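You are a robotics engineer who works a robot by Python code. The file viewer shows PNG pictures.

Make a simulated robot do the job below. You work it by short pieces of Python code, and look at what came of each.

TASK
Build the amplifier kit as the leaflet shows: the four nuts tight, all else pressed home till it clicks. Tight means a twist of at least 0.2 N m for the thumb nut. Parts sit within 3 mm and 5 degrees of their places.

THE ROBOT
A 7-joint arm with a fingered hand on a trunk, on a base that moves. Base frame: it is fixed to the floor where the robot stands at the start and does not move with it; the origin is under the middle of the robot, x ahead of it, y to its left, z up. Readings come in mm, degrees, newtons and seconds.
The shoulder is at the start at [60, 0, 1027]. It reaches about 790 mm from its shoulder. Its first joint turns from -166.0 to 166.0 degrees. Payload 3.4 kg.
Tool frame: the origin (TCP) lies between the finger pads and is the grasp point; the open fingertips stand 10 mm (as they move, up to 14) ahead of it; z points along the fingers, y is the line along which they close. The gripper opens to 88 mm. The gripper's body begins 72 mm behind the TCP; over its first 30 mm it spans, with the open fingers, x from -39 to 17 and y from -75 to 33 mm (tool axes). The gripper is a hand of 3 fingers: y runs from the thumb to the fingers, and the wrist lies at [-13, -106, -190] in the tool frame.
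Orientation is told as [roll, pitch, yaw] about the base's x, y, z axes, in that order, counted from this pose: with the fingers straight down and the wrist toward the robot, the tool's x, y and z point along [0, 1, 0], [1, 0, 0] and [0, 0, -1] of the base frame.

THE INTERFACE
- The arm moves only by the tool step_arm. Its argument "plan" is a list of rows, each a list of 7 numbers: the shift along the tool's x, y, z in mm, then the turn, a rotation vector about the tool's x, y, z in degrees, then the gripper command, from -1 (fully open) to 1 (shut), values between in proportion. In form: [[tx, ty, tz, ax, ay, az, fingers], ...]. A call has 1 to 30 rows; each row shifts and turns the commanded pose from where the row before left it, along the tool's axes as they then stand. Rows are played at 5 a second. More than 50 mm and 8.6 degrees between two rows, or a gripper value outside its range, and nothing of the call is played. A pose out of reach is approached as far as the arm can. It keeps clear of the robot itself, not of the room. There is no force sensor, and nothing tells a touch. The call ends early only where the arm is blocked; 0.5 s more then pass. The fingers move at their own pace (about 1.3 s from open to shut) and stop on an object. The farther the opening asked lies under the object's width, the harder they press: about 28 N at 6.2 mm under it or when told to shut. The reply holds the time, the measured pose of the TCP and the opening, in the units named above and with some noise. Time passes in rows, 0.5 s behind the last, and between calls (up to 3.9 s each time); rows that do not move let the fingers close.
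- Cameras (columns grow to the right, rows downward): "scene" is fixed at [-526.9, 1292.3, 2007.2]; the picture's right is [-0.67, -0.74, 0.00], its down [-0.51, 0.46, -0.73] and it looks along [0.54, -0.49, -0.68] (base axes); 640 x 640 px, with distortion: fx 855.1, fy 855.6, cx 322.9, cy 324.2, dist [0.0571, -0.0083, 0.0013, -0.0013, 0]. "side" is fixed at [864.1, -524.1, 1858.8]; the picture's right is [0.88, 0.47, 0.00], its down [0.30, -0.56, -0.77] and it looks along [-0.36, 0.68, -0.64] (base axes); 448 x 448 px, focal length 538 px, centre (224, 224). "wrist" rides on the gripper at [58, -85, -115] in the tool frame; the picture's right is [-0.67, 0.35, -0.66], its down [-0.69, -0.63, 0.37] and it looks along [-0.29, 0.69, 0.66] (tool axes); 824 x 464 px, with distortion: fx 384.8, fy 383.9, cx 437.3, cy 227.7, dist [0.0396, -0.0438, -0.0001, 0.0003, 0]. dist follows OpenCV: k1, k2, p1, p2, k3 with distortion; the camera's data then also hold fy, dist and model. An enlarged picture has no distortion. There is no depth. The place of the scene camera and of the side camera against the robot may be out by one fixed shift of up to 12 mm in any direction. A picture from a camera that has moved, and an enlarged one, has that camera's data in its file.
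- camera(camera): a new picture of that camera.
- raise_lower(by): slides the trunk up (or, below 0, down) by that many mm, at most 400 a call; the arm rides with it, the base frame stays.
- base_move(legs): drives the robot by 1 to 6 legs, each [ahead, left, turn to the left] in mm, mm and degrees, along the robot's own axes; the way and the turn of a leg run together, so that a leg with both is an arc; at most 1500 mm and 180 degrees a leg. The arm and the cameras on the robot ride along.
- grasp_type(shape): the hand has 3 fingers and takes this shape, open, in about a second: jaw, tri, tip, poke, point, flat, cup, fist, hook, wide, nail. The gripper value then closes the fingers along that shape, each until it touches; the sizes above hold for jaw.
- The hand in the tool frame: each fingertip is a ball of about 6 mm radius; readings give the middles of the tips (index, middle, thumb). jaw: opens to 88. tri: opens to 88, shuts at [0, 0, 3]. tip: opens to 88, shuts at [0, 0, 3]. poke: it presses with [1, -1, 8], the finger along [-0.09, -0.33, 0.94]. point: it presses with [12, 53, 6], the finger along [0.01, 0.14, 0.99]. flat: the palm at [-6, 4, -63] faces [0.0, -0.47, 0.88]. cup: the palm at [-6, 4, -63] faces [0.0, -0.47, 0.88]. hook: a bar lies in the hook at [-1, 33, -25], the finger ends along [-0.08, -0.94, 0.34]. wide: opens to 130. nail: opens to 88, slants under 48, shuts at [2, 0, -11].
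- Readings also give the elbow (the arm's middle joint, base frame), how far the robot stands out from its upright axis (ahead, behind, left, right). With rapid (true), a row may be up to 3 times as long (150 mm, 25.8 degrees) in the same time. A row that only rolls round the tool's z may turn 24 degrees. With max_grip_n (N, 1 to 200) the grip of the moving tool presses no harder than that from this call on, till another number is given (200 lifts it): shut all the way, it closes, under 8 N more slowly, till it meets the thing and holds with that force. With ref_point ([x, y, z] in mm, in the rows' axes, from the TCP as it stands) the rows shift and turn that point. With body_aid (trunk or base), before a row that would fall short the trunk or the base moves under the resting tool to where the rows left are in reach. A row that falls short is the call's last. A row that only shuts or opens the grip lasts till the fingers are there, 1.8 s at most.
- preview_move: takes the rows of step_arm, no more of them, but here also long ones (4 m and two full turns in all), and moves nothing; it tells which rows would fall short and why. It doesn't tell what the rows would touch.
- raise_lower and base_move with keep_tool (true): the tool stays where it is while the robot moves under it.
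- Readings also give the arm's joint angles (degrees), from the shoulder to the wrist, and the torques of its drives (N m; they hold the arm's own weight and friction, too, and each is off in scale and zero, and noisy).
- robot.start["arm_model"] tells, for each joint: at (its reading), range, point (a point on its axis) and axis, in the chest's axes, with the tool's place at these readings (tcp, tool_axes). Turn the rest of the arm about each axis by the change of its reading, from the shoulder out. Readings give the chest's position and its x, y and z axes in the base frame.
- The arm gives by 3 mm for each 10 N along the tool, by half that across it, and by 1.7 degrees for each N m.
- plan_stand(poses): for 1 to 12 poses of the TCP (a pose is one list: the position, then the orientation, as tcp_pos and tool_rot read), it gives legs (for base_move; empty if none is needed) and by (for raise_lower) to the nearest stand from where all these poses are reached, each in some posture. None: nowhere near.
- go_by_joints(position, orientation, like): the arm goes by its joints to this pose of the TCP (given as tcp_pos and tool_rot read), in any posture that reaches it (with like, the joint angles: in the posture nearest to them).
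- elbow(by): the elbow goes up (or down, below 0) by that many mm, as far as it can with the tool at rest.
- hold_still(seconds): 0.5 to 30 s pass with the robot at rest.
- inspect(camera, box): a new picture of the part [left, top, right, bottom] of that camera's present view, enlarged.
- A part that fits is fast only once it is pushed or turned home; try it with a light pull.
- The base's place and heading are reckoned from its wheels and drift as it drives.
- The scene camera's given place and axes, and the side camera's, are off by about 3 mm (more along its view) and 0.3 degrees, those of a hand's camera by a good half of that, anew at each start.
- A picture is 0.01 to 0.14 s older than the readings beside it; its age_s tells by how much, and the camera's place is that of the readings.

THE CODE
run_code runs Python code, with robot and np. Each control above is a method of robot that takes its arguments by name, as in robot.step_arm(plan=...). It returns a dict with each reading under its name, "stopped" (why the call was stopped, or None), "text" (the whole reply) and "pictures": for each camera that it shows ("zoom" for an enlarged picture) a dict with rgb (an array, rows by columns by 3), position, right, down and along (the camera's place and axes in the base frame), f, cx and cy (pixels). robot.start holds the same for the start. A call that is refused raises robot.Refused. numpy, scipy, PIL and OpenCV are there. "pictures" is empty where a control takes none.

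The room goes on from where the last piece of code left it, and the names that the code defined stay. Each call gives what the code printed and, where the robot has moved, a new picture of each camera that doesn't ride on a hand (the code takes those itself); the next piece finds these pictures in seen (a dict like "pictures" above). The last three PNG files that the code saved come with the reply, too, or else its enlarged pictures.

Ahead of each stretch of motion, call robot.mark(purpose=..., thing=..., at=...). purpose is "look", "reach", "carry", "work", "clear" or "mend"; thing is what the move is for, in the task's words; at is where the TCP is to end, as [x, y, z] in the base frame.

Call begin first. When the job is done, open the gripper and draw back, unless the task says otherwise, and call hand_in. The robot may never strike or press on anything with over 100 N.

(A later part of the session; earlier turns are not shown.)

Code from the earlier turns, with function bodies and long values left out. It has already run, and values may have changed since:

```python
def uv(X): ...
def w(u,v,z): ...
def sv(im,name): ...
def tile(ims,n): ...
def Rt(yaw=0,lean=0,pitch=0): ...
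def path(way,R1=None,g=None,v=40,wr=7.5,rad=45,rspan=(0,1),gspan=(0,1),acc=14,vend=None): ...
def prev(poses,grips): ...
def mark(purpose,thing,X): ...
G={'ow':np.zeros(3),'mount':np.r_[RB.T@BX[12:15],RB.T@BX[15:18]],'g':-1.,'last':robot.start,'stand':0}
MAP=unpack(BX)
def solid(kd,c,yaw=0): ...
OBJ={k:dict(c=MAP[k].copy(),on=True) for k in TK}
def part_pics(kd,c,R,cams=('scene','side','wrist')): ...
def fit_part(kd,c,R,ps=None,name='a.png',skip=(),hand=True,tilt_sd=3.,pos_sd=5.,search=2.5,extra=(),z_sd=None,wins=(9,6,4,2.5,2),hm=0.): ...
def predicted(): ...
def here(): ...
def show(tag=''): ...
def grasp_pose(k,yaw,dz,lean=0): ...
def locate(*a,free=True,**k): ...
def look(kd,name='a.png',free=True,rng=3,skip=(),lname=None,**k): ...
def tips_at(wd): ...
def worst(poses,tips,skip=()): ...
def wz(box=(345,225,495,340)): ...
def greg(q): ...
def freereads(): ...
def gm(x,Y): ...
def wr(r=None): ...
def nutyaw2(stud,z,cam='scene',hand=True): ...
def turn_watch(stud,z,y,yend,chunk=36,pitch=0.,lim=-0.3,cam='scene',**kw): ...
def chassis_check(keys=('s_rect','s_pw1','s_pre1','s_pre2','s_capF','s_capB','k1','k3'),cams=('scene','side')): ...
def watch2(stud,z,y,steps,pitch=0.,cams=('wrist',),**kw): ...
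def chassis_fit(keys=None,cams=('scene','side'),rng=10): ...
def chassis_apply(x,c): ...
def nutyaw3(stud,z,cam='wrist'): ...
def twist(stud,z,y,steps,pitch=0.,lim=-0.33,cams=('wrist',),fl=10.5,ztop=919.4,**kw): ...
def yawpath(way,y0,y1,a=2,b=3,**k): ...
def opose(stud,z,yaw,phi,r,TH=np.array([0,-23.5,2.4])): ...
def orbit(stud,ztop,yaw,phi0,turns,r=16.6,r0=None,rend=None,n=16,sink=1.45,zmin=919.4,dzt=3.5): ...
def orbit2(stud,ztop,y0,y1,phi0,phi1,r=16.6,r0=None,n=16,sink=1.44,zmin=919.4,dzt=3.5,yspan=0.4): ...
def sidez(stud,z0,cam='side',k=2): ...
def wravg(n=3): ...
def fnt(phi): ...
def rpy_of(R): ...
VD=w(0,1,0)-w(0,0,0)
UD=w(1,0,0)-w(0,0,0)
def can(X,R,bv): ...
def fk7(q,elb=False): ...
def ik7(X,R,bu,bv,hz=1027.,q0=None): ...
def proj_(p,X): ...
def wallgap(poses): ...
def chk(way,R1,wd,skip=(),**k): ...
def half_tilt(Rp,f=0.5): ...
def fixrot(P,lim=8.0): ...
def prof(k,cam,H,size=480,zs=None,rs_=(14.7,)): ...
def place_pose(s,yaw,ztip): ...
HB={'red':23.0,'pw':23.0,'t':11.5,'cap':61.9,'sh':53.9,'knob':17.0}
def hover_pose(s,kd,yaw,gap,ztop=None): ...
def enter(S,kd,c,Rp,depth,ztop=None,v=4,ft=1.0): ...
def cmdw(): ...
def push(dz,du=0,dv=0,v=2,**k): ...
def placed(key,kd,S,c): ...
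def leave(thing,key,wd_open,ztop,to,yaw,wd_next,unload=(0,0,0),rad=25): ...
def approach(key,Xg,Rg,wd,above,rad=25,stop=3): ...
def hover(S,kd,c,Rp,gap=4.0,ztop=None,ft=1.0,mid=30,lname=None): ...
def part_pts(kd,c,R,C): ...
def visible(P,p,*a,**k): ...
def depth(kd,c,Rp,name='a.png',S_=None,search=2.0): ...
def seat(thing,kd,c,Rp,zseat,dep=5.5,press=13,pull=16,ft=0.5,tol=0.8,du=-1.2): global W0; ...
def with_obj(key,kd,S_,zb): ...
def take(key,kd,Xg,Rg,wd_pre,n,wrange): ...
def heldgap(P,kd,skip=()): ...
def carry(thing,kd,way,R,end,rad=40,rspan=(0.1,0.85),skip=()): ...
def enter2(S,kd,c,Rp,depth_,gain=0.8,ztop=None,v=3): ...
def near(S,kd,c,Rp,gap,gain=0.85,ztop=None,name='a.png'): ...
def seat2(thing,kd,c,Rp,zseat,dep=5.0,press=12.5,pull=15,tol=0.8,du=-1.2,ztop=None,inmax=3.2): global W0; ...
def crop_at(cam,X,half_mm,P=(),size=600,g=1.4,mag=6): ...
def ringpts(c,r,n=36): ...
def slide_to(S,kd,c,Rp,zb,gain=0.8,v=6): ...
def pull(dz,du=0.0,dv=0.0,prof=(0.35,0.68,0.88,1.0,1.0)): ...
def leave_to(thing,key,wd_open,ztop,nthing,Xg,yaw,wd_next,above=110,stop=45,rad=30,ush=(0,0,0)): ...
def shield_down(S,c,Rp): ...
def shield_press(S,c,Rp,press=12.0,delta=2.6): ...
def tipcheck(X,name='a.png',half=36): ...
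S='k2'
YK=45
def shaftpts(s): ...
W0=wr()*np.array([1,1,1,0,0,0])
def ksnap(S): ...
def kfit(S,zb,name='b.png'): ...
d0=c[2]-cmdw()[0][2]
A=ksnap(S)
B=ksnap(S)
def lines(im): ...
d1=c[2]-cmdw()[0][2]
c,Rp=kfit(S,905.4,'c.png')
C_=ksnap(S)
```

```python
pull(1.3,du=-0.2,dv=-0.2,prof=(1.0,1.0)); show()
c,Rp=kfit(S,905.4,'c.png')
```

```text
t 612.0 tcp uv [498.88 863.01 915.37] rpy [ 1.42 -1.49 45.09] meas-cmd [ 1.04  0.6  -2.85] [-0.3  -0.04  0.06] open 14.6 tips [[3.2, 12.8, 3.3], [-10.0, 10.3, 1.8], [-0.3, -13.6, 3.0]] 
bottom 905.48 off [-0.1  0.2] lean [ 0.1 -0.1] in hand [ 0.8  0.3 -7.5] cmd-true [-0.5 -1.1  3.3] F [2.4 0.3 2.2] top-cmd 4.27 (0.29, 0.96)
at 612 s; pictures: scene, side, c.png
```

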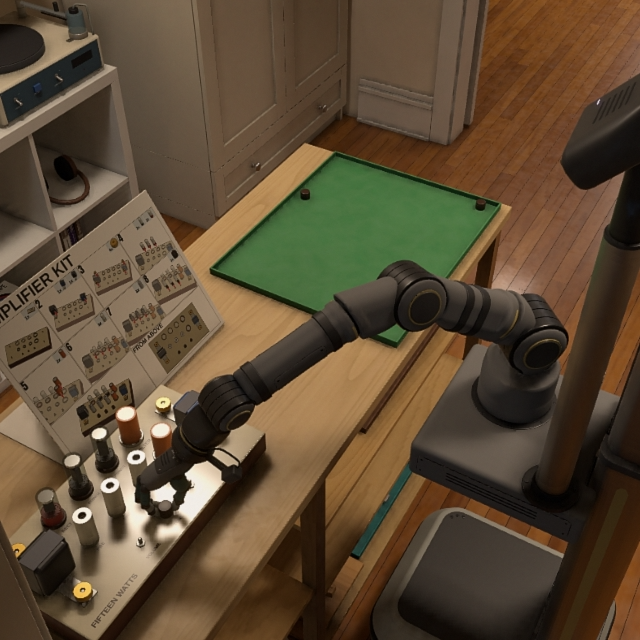

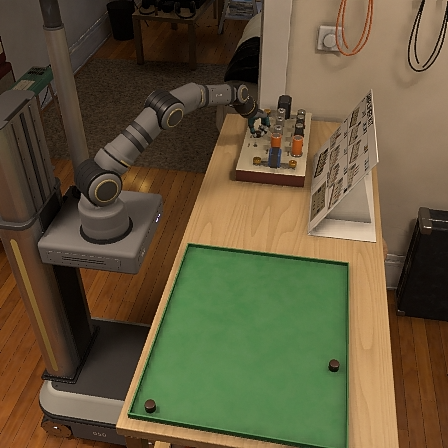

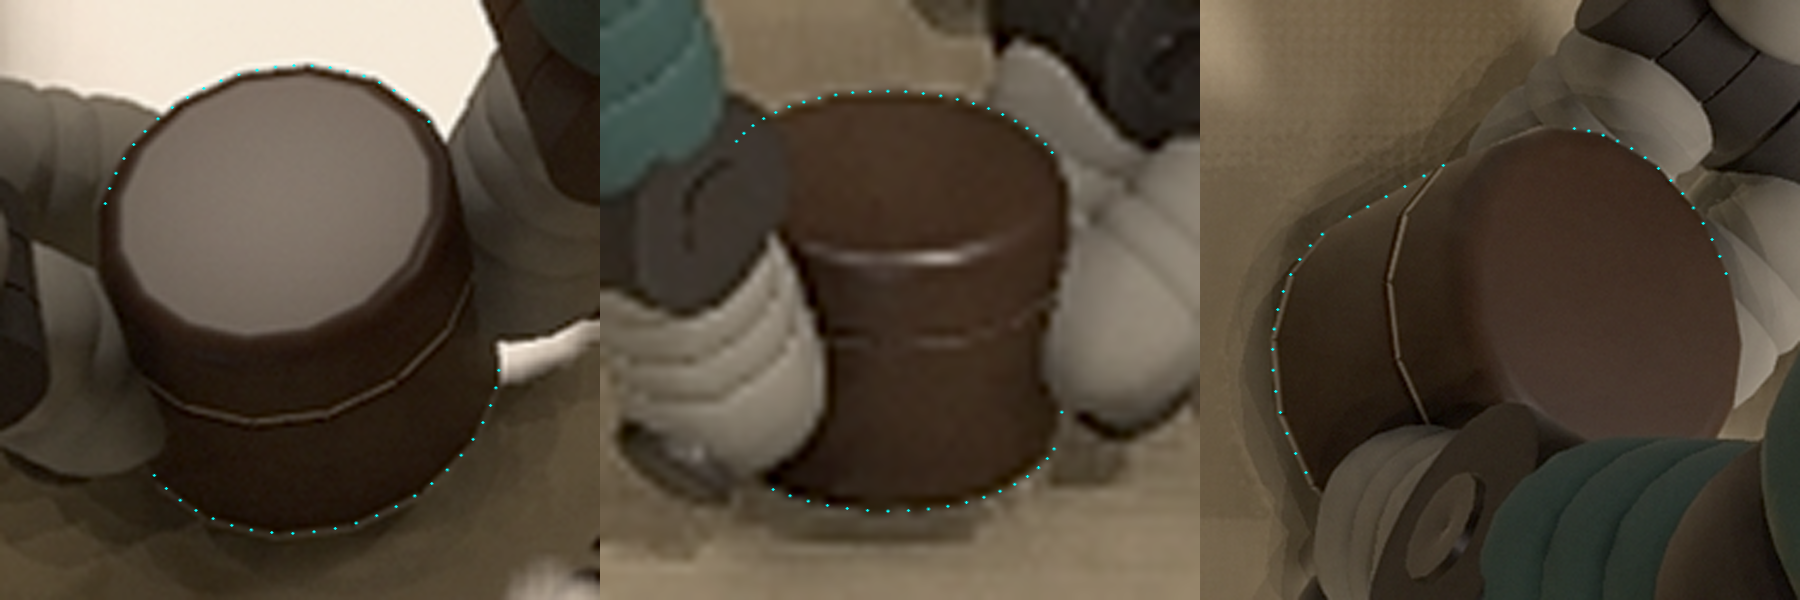

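```python
placed('knob2','knob',S,c)
def rimpts(u0,v0,z):
    return [w(u,v0,z) for u in np.arange(u0,450,3.)]+[w(u0,v,z) for v in np.arange(v0,-130,3.)]
P=rimpts(366.5,-204.5,868)+rimpts(366.5,-204.5,857)
ims=[crop_at(cam,w(392,-182,862),45,P=P,size=900,g=1.6,mag=5) for cam in('scene','side')]
sv(tile(ims,2),'a.png')
for yw in (5,0,-8,-15,-25):
    X,R=grasp_pose('knob3',yw,-4.5); print(yw,ik7(X,R,64,344),ik7(X+[0,0,100],R,64,344))
```

```text
5 (array([ 72.,  73.,   0.,  25.,  37.,  76., -85.]), np.float64(0.0)) (array([ 72.,  69.,  -0.,  14.,  36.,  86., -76.]), np.float64(7.9))
0 (array([ 72.,  67.,   0.,  37.,  38.,  68., -84.]), np.float64(0.0)) (array([ 72.,  69.,   0.,  14.,  35.,  85., -72.]), np.float64(1.9))
-8 (array([ 72.,  60.,   0.,  48.,  38.,  59., -80.]), np.float64(0.0)) (array([ 72.,  57.,   0.,  36.,  34.,  72., -70.]), np.float64(0.0))
-15 (array([ 71.,  56.,   0.,  55.,  39.,  53., -76.]), np.float64(0.0)) (array([ 71.,  51.,   0.,  46.,  33.,  64., -66.]), np.float64(0.0))
-25 (array([ 70.,  52.,   0.,  63.,  38.,  43., -68.]), np.float64(0.0)) (array([ 70.,  46.,   0.,  55.,  31.,  55., -58.]), np.float64(0.0))
at 612 s; pictures: a.png
```

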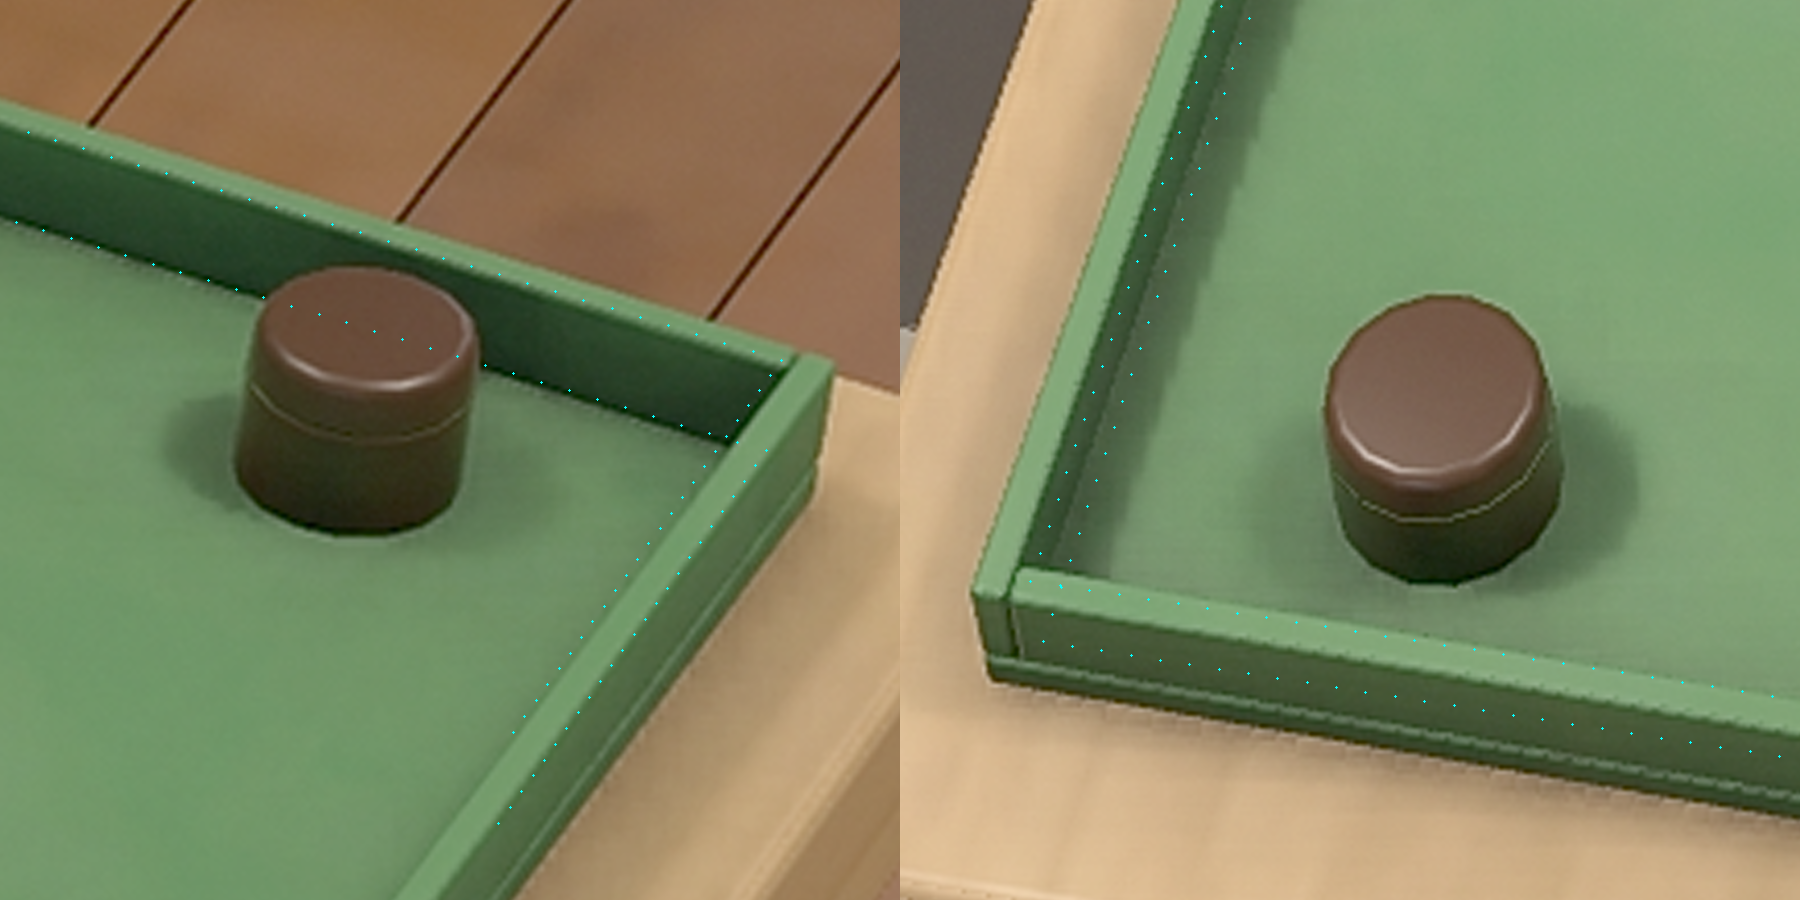

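```python
Xg,Rg=grasp_pose('knob3',-10,-4.5)
t0,_=here(); to=Xg+[0,0,75]
cl=chk([np.r_[t0[:2],930+14+25],to],Rt(-10),36,skip=('knob2',),rspan=(0.25,1),rad=25); print(cl)
assert cl[1][0]>6
r_=leave('knob','knob2',36,930,to,-10,35)
show()
cs,Rs=fit_part('knob',OBJ['knob2']['c'],np.eye(3),ps=part_pics('knob',OBJ['knob2']['c'],np.eye(3),('scene','side')),hm=-1,name='a.png')[:2]
locate(8,name='loc.png')
```

```text
(31, (15.8, 'sh2', 8, 45))
way (31, (15.8, 'sh2', 8, 45))
every row is in reach
fingertips at the last pose, as now bent (base frame): [[449.0, 25.0, 939.0], [449.0, 12.0, 940.0], [424.0, 17.0, 940.0]]
 t 621.4 tcp uv [ 407.05 -179.43  941.89] rpy [ 0.12  0.22 -9.99] meas-cmd [ 3.83  0.31 -2.84] [0.08 0.24 0.01] open 35.8 tips [[4.6, 23.9, 2.8], [-9.8, 22.8, 2.8], [-0.1, -24.4, 2.0]] 
part knob uv [497.9  864.2  922.52] lean to u,v (deg) [-0.93  1.18] yaw -18.56 (0.21, 0.95) sd [0.09 0.08 0.1  0.93 1.14 0.  ] [('scene', 60), ('side', 60)]
locate: tcp uv [ 403.89 -180.15  940.84] rpy [ 0.12  0.22 -9.99] shift [-3.16 -0.73 -1.05] rot [-0. -0. -0.] (0.24, 0.92) n 115 sd [0.27 0.15 0.54]
at 621 s; pictures: scene, side, a.png, loc.png
```

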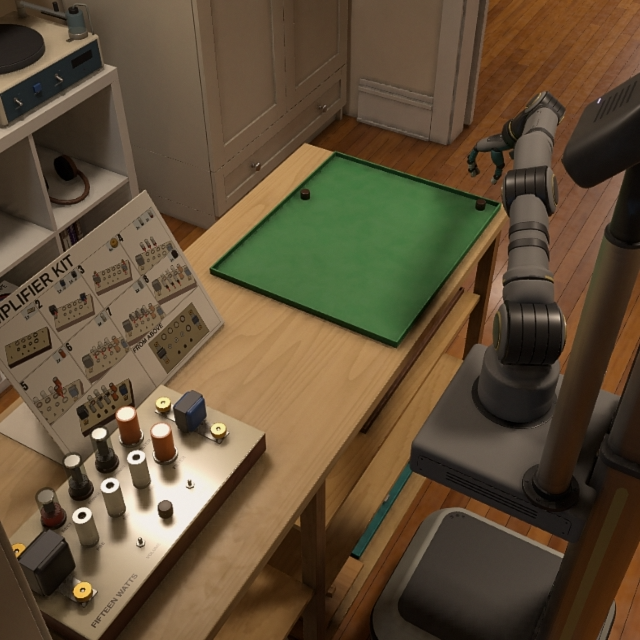

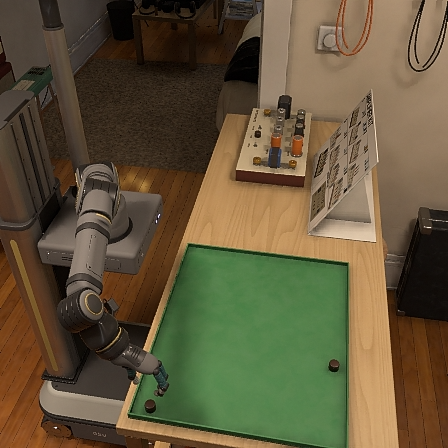

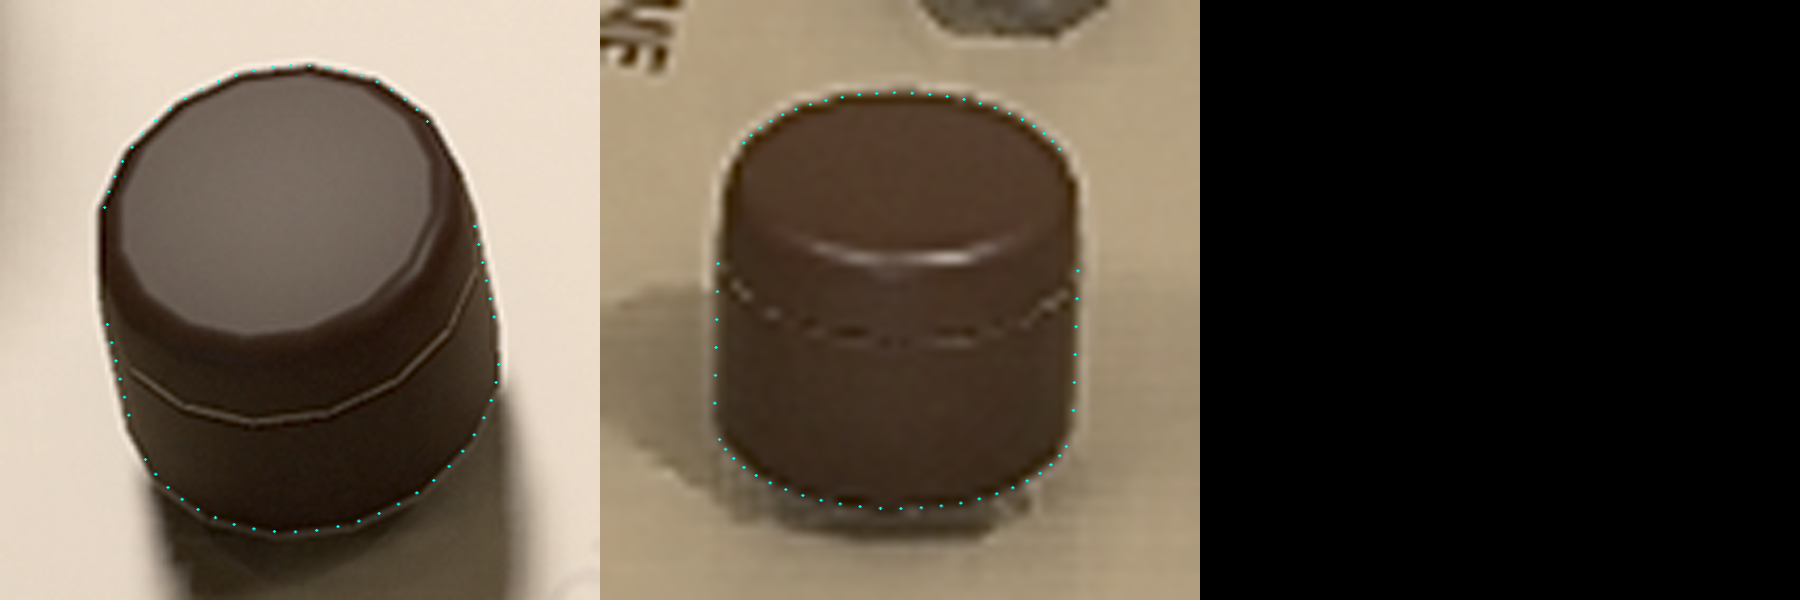

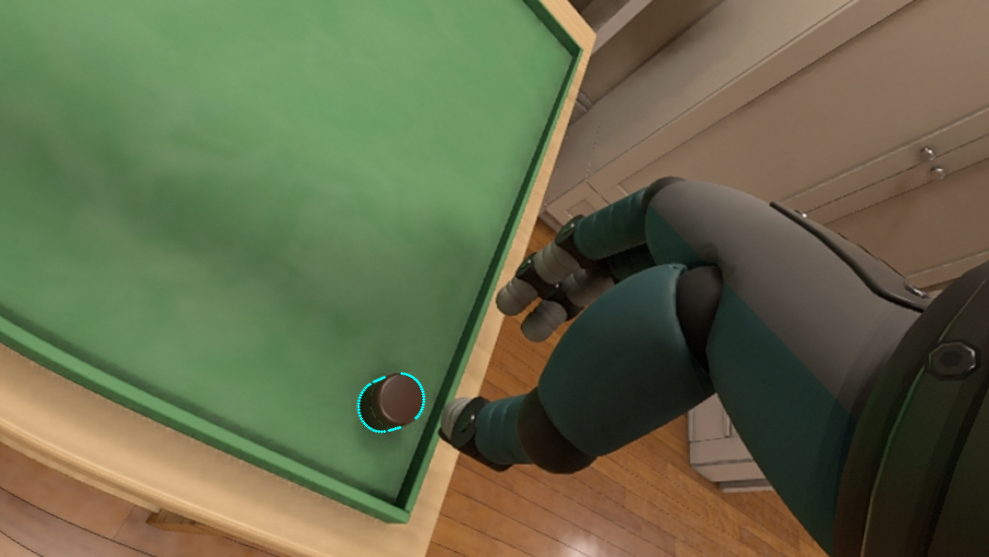

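```python
mark('reach','knob',Xg)
approach('knob3',Xg,Rg,36,35,stop=11)
tipcheck(OBJ['knob3']['c']-[0,0,2],half=42)
```

```text
way (3, (5.9, 'knob3', 9, -10))
locate: tcp uv [ 403.15 -178.36  883.86] rpy [ 0.18  0.27 -9.82] shift [-0.49  0.79  2.66] rot [ 0. -0. -0.] (0.19, 0.98) n 63 sd [0.41 0.15 0.58] 
in hand [-2.96 -0.86  9.62]
at 622 s; pictures: scene, side, loc.png, a.png
```

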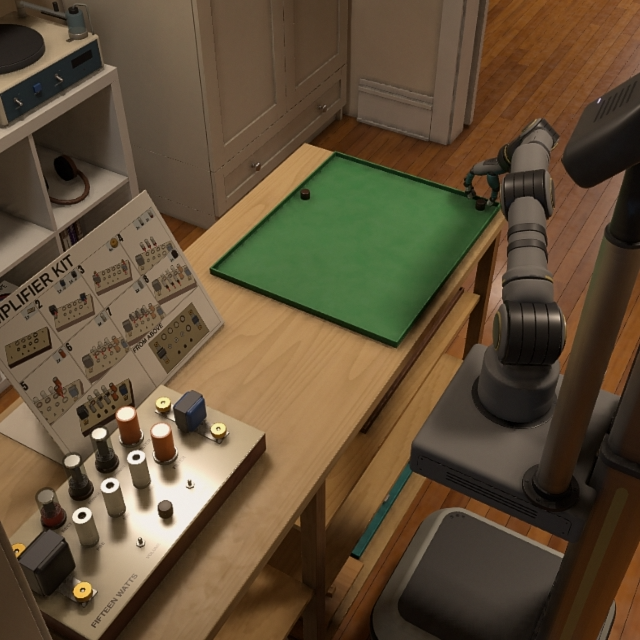

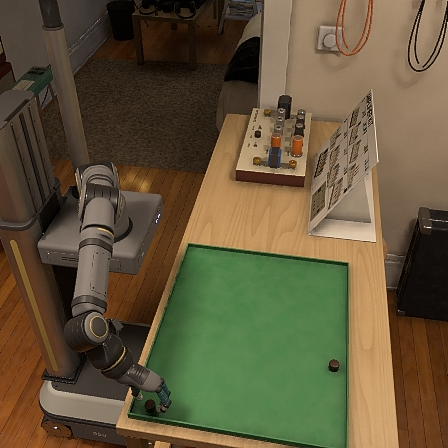

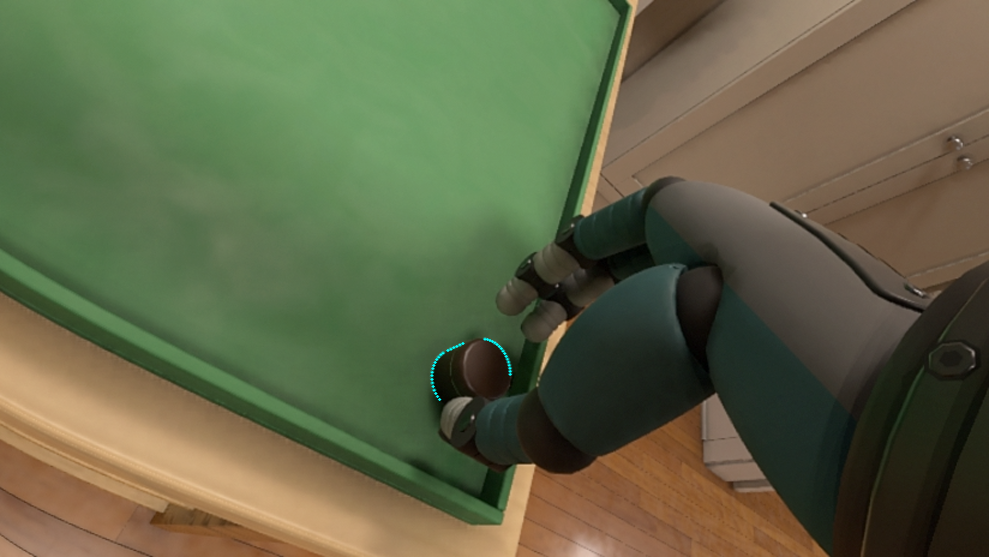

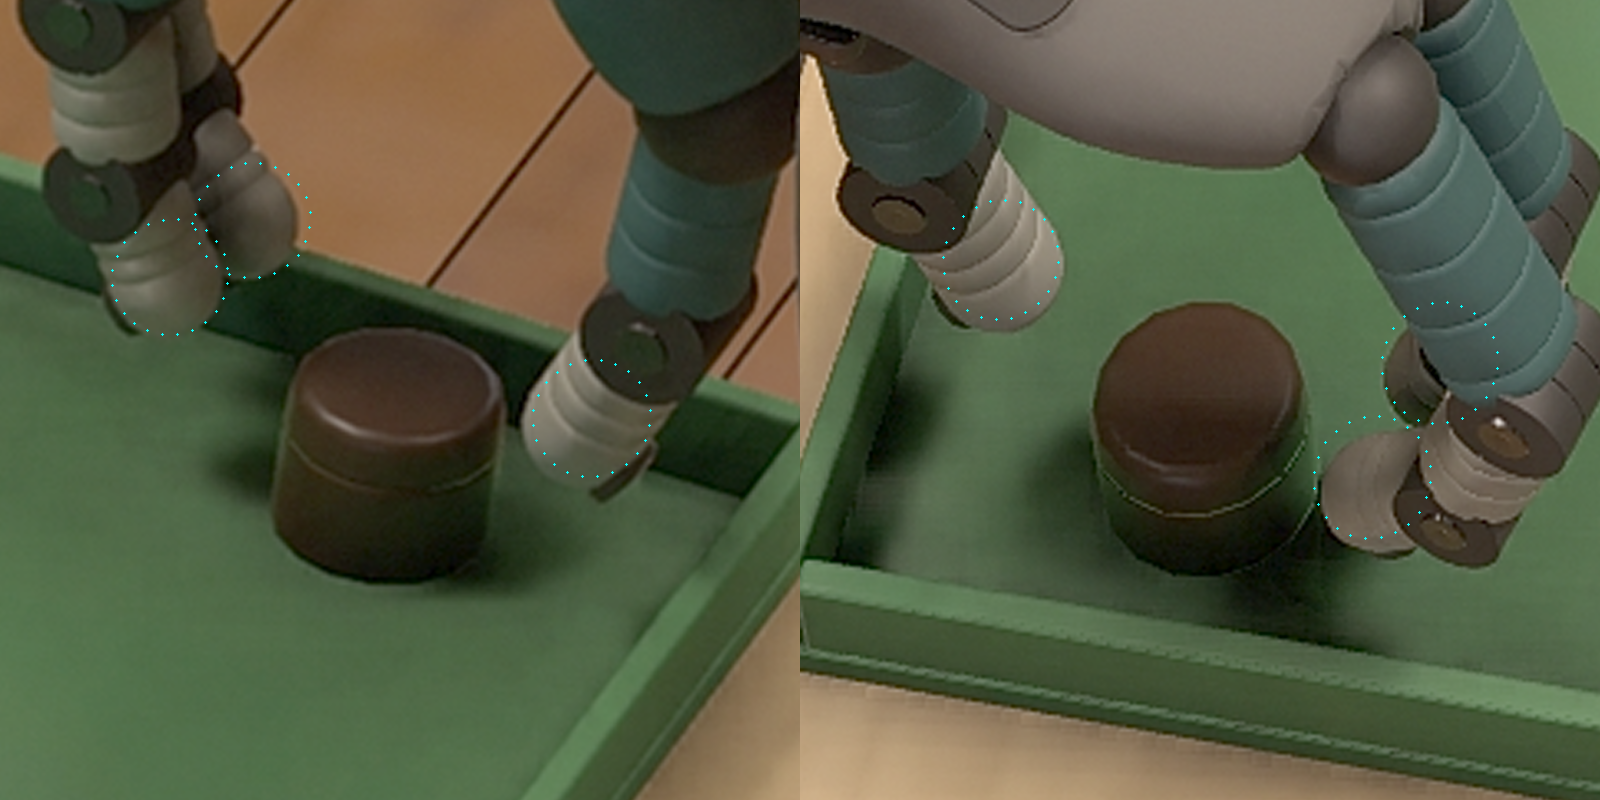

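```python
Xg,Rg=grasp_pose('knob3',-10,-4.3)
Xg=Xg-(UD*0.7-VD*0.5+np.array([0,0,-1.0]))
c,Rp=take('knob3','knob',Xg,Rg,33,15,(13,24))
G['held'][0][:]=[0.0,-0.5,-5.5]
S='k3'
Xh,Rh_=hover_pose(S,'knob',YK,9)
t,_=here()
way=[np.r_[t[:2],945],w(455,560,985),np.r_[Xh[:2],990],Xh]
P,_=path(way,Rh_,None,rspan=(0.05,0.8),rad=40)
print(len(P),worst(P,tips_at(22)),heldgap(P,'knob',()))
way=[np.r_[t[:2],950],np.r_[Xh[:2],995],Xh]
P,_=path(way,Rh_,None,rspan=(0.05,0.8),rad=40)
print(len(P),worst(P,tips_at(22)),heldgap(P,'knob',()))
print(prev(P[:30],[1.0]*len(P[:30])))
```

```text
t 624.9 tcp uv [ 401.21 -180.58  870.56] rpy [-0.18 -0.1  -9.96] meas-cmd [-1.31 -1.37 -0.37] [-0.17 -0.13  0.04] open 16.5 tips [[5.2, 12.1, 3.3], [-9.4, 12.0, 3.1], [-0.1, -14.6, 2.0]] 
held [-0.42  0.64 -3.67] [-0.23  0.31  0.12  0.   -0.   -0.02]
31 (17.5, 'sh3', 8, 45) (38.1, 'knob2')
31 (17.5, 'sh3', 8, 45) (38.1, 'knob2')
every row is in reach
fingertips at the last pose, as now bent (base frame): [[224.0, 934.0, 936.0], [238.0, 927.0, 936.0], [217.0, 908.0, 937.0]]
at 625 s; pictures: scene, side
```

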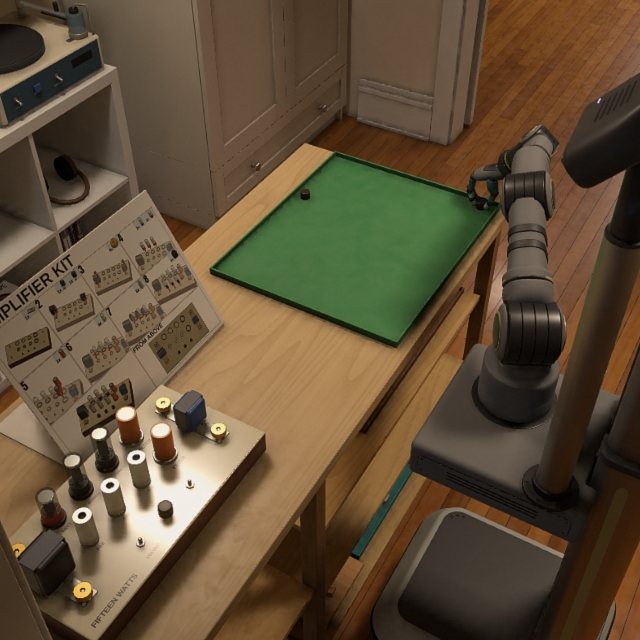

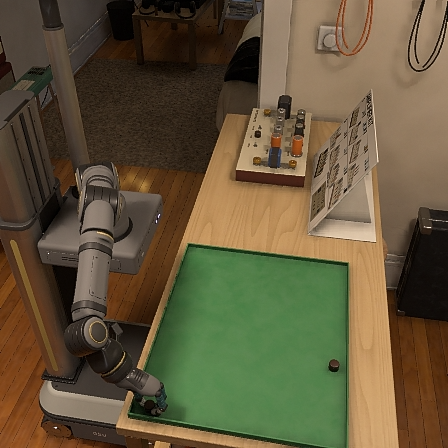

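```python
carry('knob','knob',way,Rh_,np.r_[MAP[S][:2],916],rad=40,rspan=(0.1,0.85))
locate(8,name='loc.png',th_sd=0.3,extra=[solid('knob',predicted()[0])])
c,Rp=look('knob',hm=-1,free=True,rng=3)
print('bottom',np.round(uv(c-Rp[:,2]*HB['knob'])-uv(MAP[S]),2))
```

```text
hand (18.1, 'sh3', 8, 45) part (38.1, 'knob2')
 t 633.3 tcp uv [496.8  803.15 936.23] rpy [-0.38 -0.14 44.88] meas-cmd [-1.1  -1.05  0.15] [-0.04 -0.4  -0.12] open 13.8 tips [[5.0, 10.8, 3.2], [-8.3, 12.3, 3.0], [-0.7, -14.5, 1.3]] 
locate: tcp uv [500.54 803.59 934.03] rpy [-0.3   0.07 44.88] shift [ 3.74  0.44 -2.21] rot [-0.15  0.17  0.  ] (0.29, 0.93) n 430 sd [0.11 0.11 0.16] 
locate: tcp uv [500.5  803.55 934.09] rpy [-0.3   0.08 44.88] shift [-0.04 -0.04  0.06] rot [-0.16  0.17  0.  ] (0.29, 0.95) n 437 sd [0.1  0.08 0.13] 
part knob uv [502.44 801.18 940.51] lean to u,v (deg) [2.54 0.76] yaw 36.3 (0.27, 0.93) sd [0.09 0.07 0.1  0.85 1.15 0.  ] [('scene', 45), ('side', 49), ('wrist', 29)]
in hand [-3.09 -0.31 -6.41] tilt [-1.55  2.25]
bottom [ 4.14 -2.9   7.95]
at 633 s; pictures: scene, side, loc.png, a.png
```

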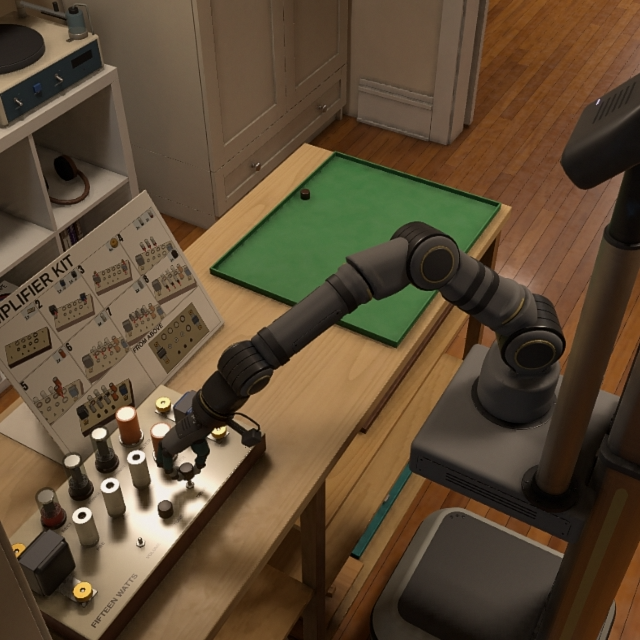

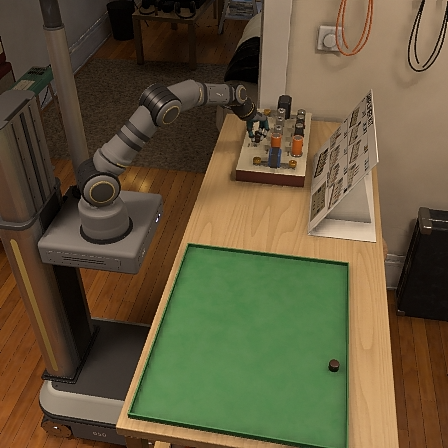

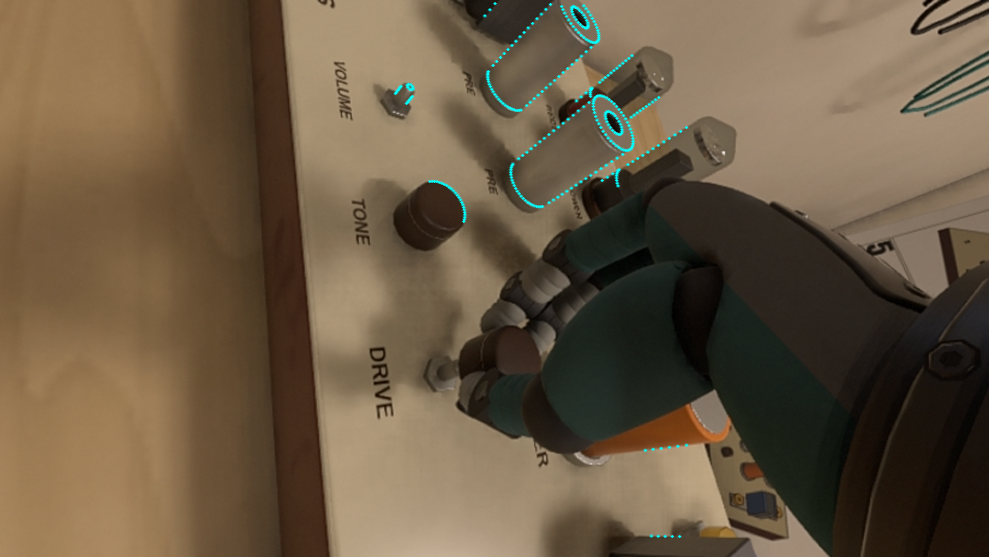

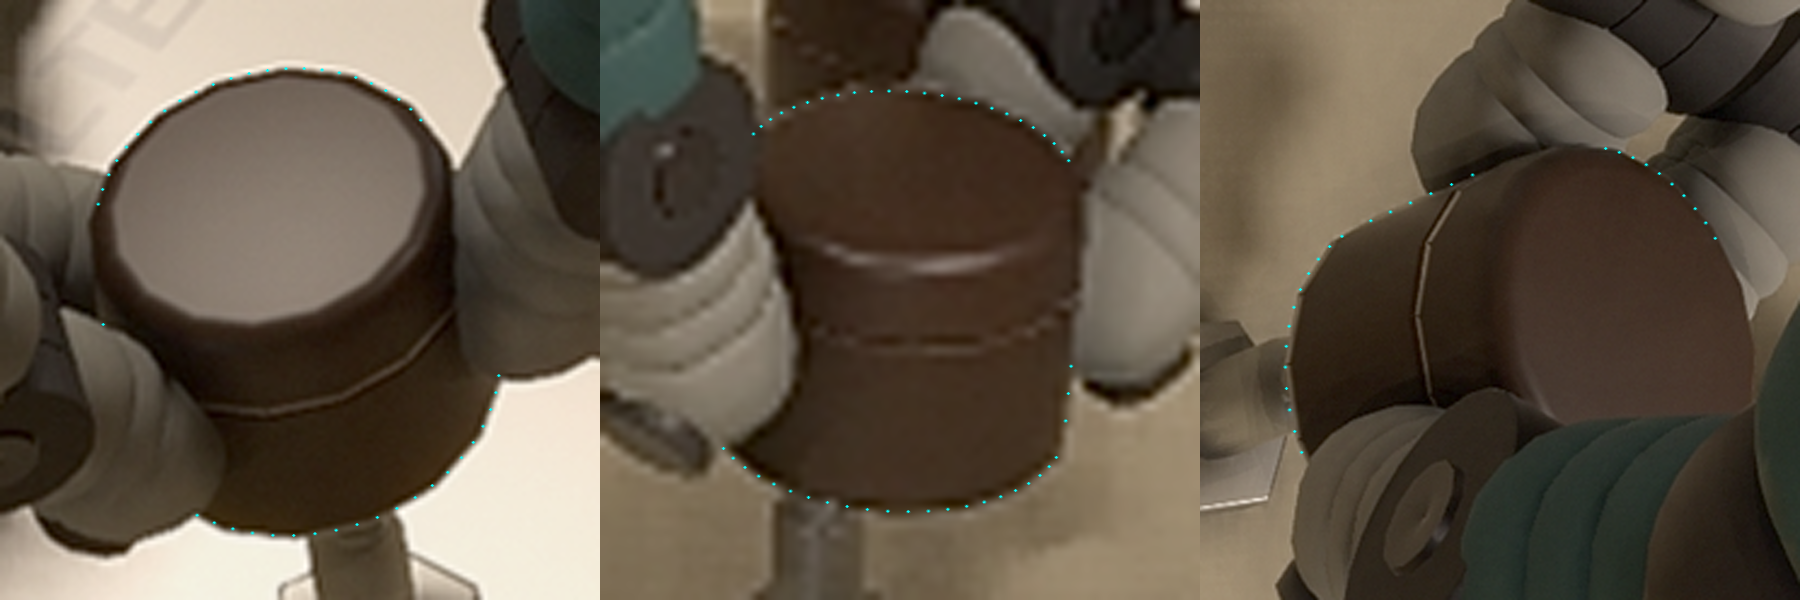

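```python
W0=wr()*np.array([1,1,1,0,0,0])
c,Rp=hover(S,'knob',c,Rp,gap=3.0,ft=0.75)
print('F',(wr()-W0)[:3]); show()
```

```text
way (1, (21.0, 'sh3', 8, 45))
locate: tcp uv [495.   806.26 930.13] rpy [-1.19 -1.24 44.91] shift [ 1.08 -0.33 -0.35] rot [-0.28  0.31 -0.03] (0.28, 0.92) n 431 sd [0.1  0.1  0.14] 
part knob uv [496.89 803.86 936.79] lean to u,v (deg) [0.4  0.81] yaw 36.29 (0.2, 0.92) sd [0.09 0.06 0.09 0.81 1.07 0.  ] [('scene', 44), ('side', 48), ('wrist', 28)]
in hand [-3.16 -0.21 -6.6 ] tilt [-0.9  2.1]
bottom [-0.78 -0.23  4.21]
F [ 0.14  0.39 -0.26]
 t 633.9 tcp uv [495.   806.26 930.13] rpy [-1.19 -1.24 44.91] meas-cmd [0. 0. 0.] [-0.19 -0.13 -0.03] open 14.3 tips [[5.0, 10.8, 3.2], [-9.3, 11.7, 3.4], [0.2, -13.5, 2.3]]
at 634 s; pictures: scene, side, a.png
```

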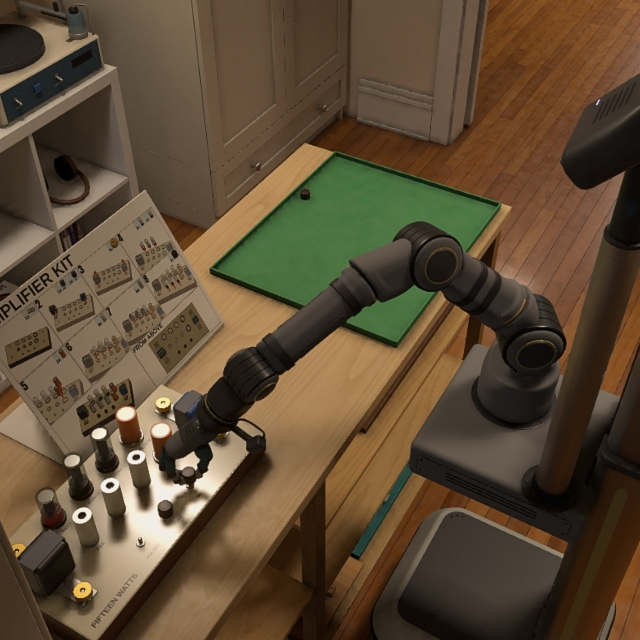

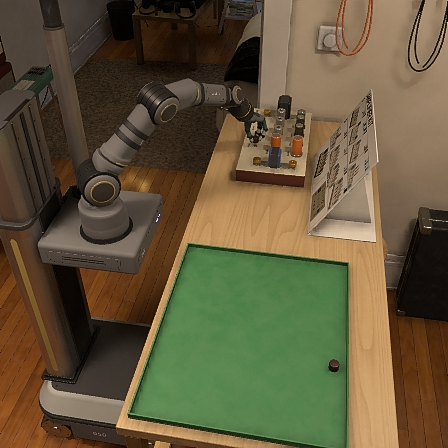

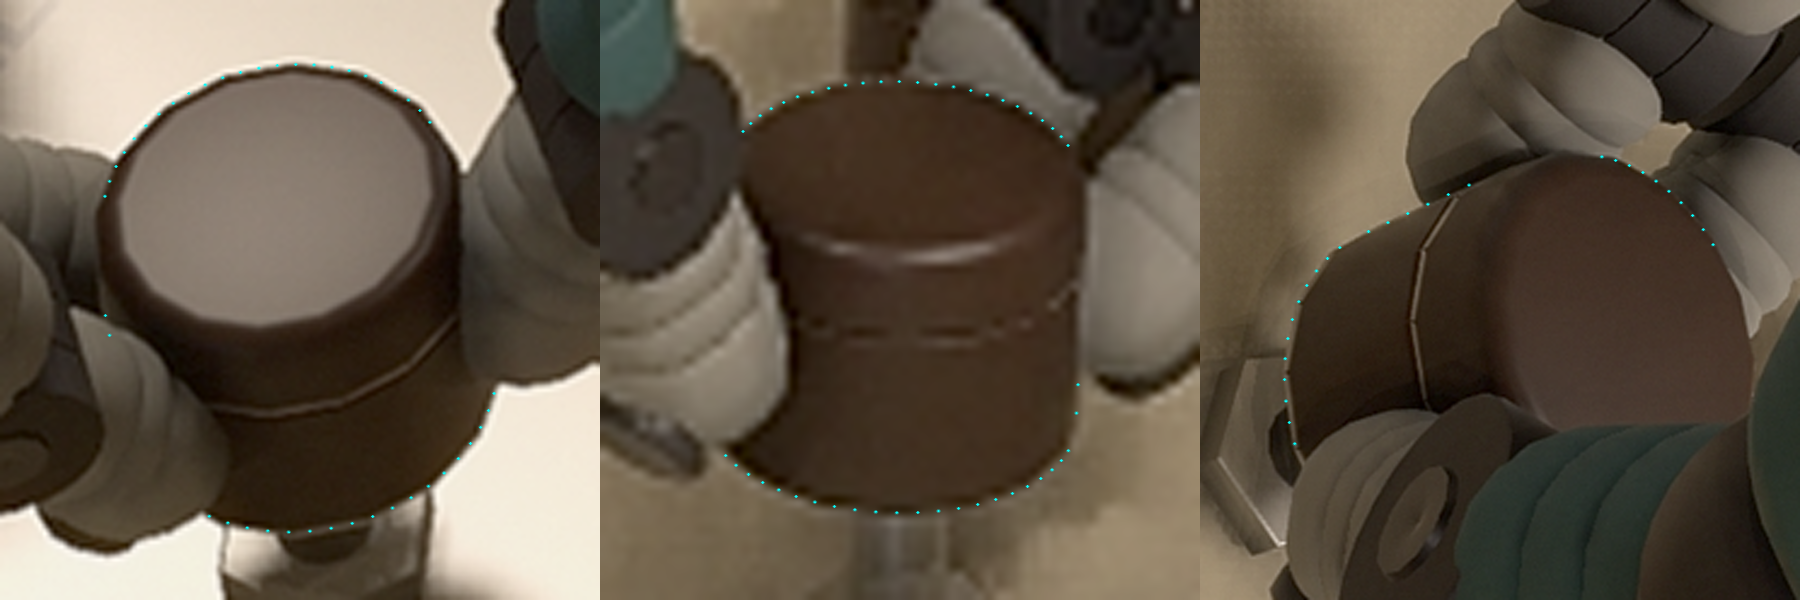

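```python
def knob_down(S,c,Rp,gain=0.55):
    enter2(S,'knob',c,Rp,5.0,gain=gain,v=2.5)
    F=(wr()-W0)[:3]; print('F',F); assert abs(F[2])<2.5
    c,Rp=kfit(S,910.6,'a.png'); zb=c[2]-HB['knob']; assert zb<912
    e=uv(c)-uv(MAP[S])
    push(904.9-zb,du=-0.6*e[0],dv=-0.6*e[1],v=2.5)
    return kfit(S,906.3)
c,Rp=knob_down(S,c,Rp)
A=ksnap(S)
```

```text
F [-0.21 -0.03 -0.46]
bottom 910.41 off [-0.4  0.4] lean [0.3 1.4] in hand [-2.6 -0.3 -7. ] cmd-true [-0.3  0.   0.5] F [-0.2 -0.  -0.5] top-cmd 6.49 (0.22, 0.97)
bottom 906.28 off [-0.1 -0.1] lean [-0.3  0.4] in hand [-2.6 -0.5 -7.2] cmd-true [-0.5  0.2 -0.6] F [ 0.4  1.3 -3.5] top-cmd 7.87 (0.23, 0.97)
at 637 s; pictures: scene, side, a.png, b.png
```

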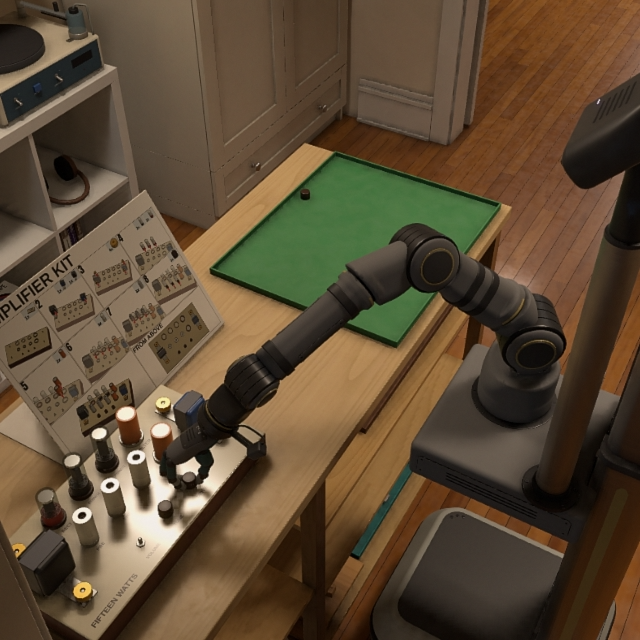

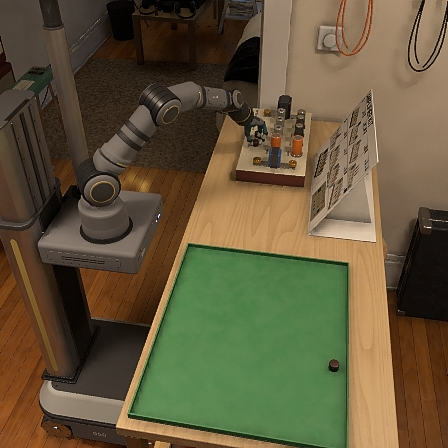

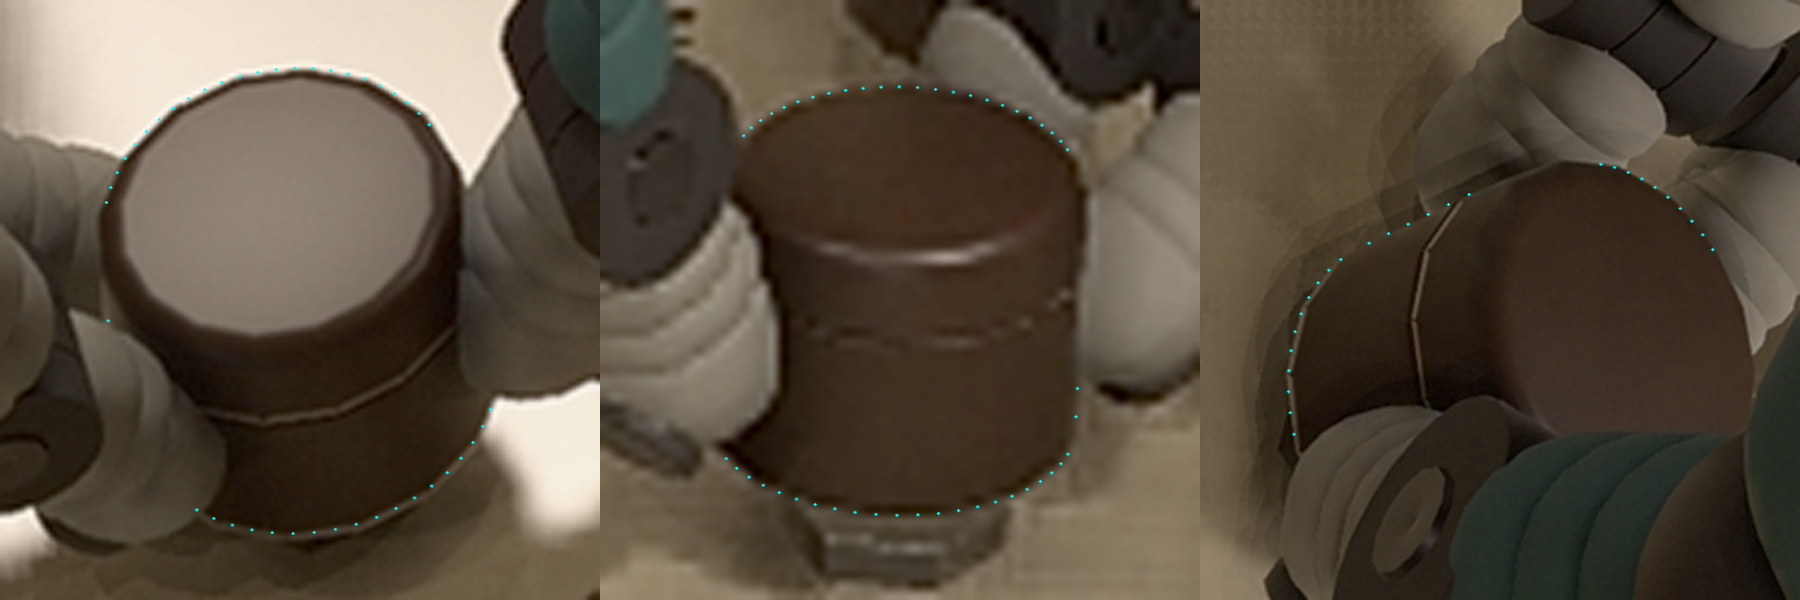

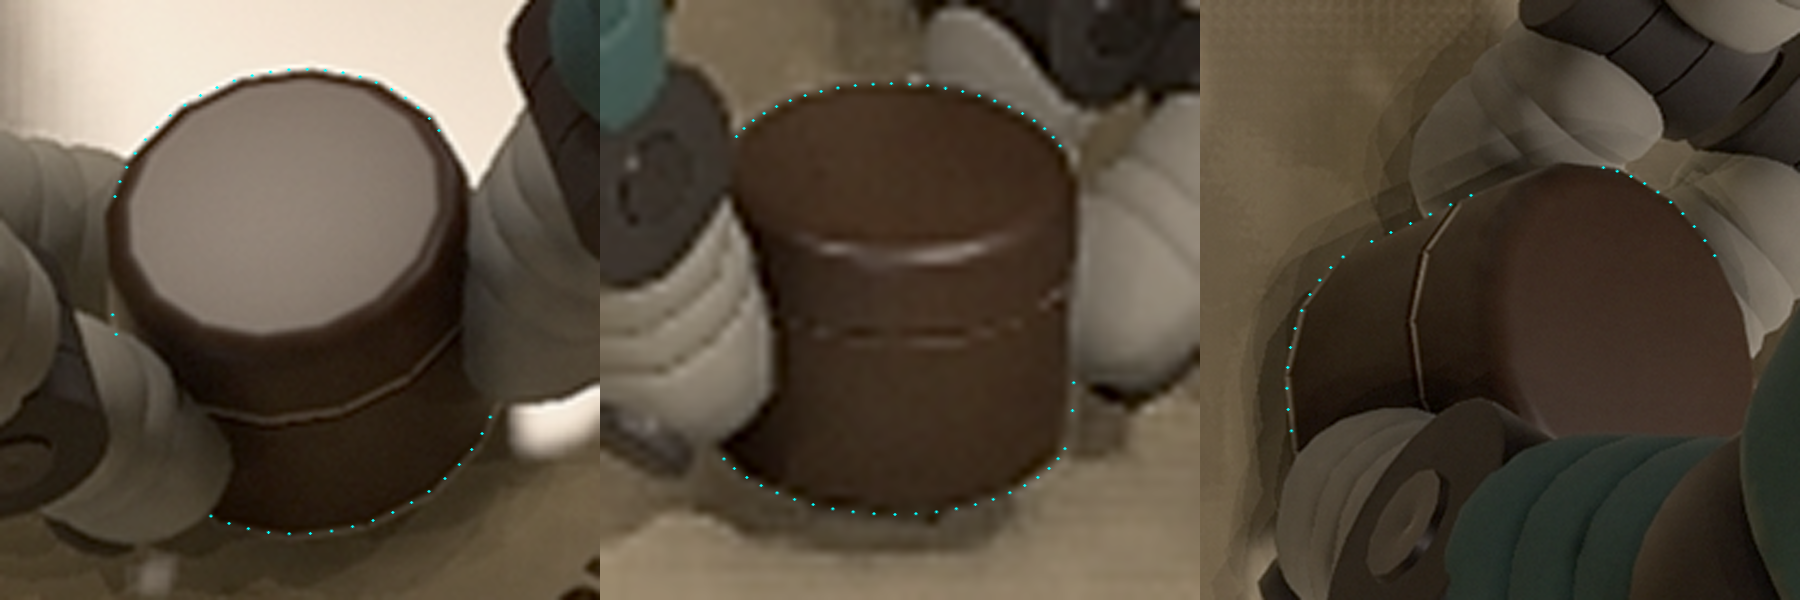

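```python
def knob_press(S,c,press=10.5,delta=3.0):
    d0=c[2]-cmdw()[0][2]
    mark('work','knob',here()[0]-[0,0,2])
    push(-press,du=-0.8,dv=-0.7,v=3,max_grip_n=21)
    c,Rp=kfit(S,905.4,'b.png'); assert c[2]-HB['knob']<905.8
    d1=c[2]-cmdw()[0][2]
    pull(d1-(d0-delta),du=0.7,dv=0.6)
    return kfit(S,905.4,'c.png')
c,Rp=knob_press(S,c)
B=ksnap(S); sv(tile([lines(A[0]),lines(B[0]),lines(A[1]),lines(B[1])],2),'a.png')
```

```text
bottom 905.42 off [-0.1  0.3] lean [-0.2  0.2] in hand [-4.  -0.6 -9.1] cmd-true [-0.5 -2.  -8.3] F [ -3.   -6.5 -15. ] top-cmd 17.51 (0.19, 0.96)
bottom 905.43 off [-0.2  0.2] lean [-1.   0.4] in hand [-3.8 -0.9 -7.4] cmd-true [ 0.  -1.4  2.6] F [ 0.5 -2.7  1.1] top-cmd 4.88 (0.29, 0.95)
at 639 s; pictures: scene, side, b.png, c.png, a.png
```

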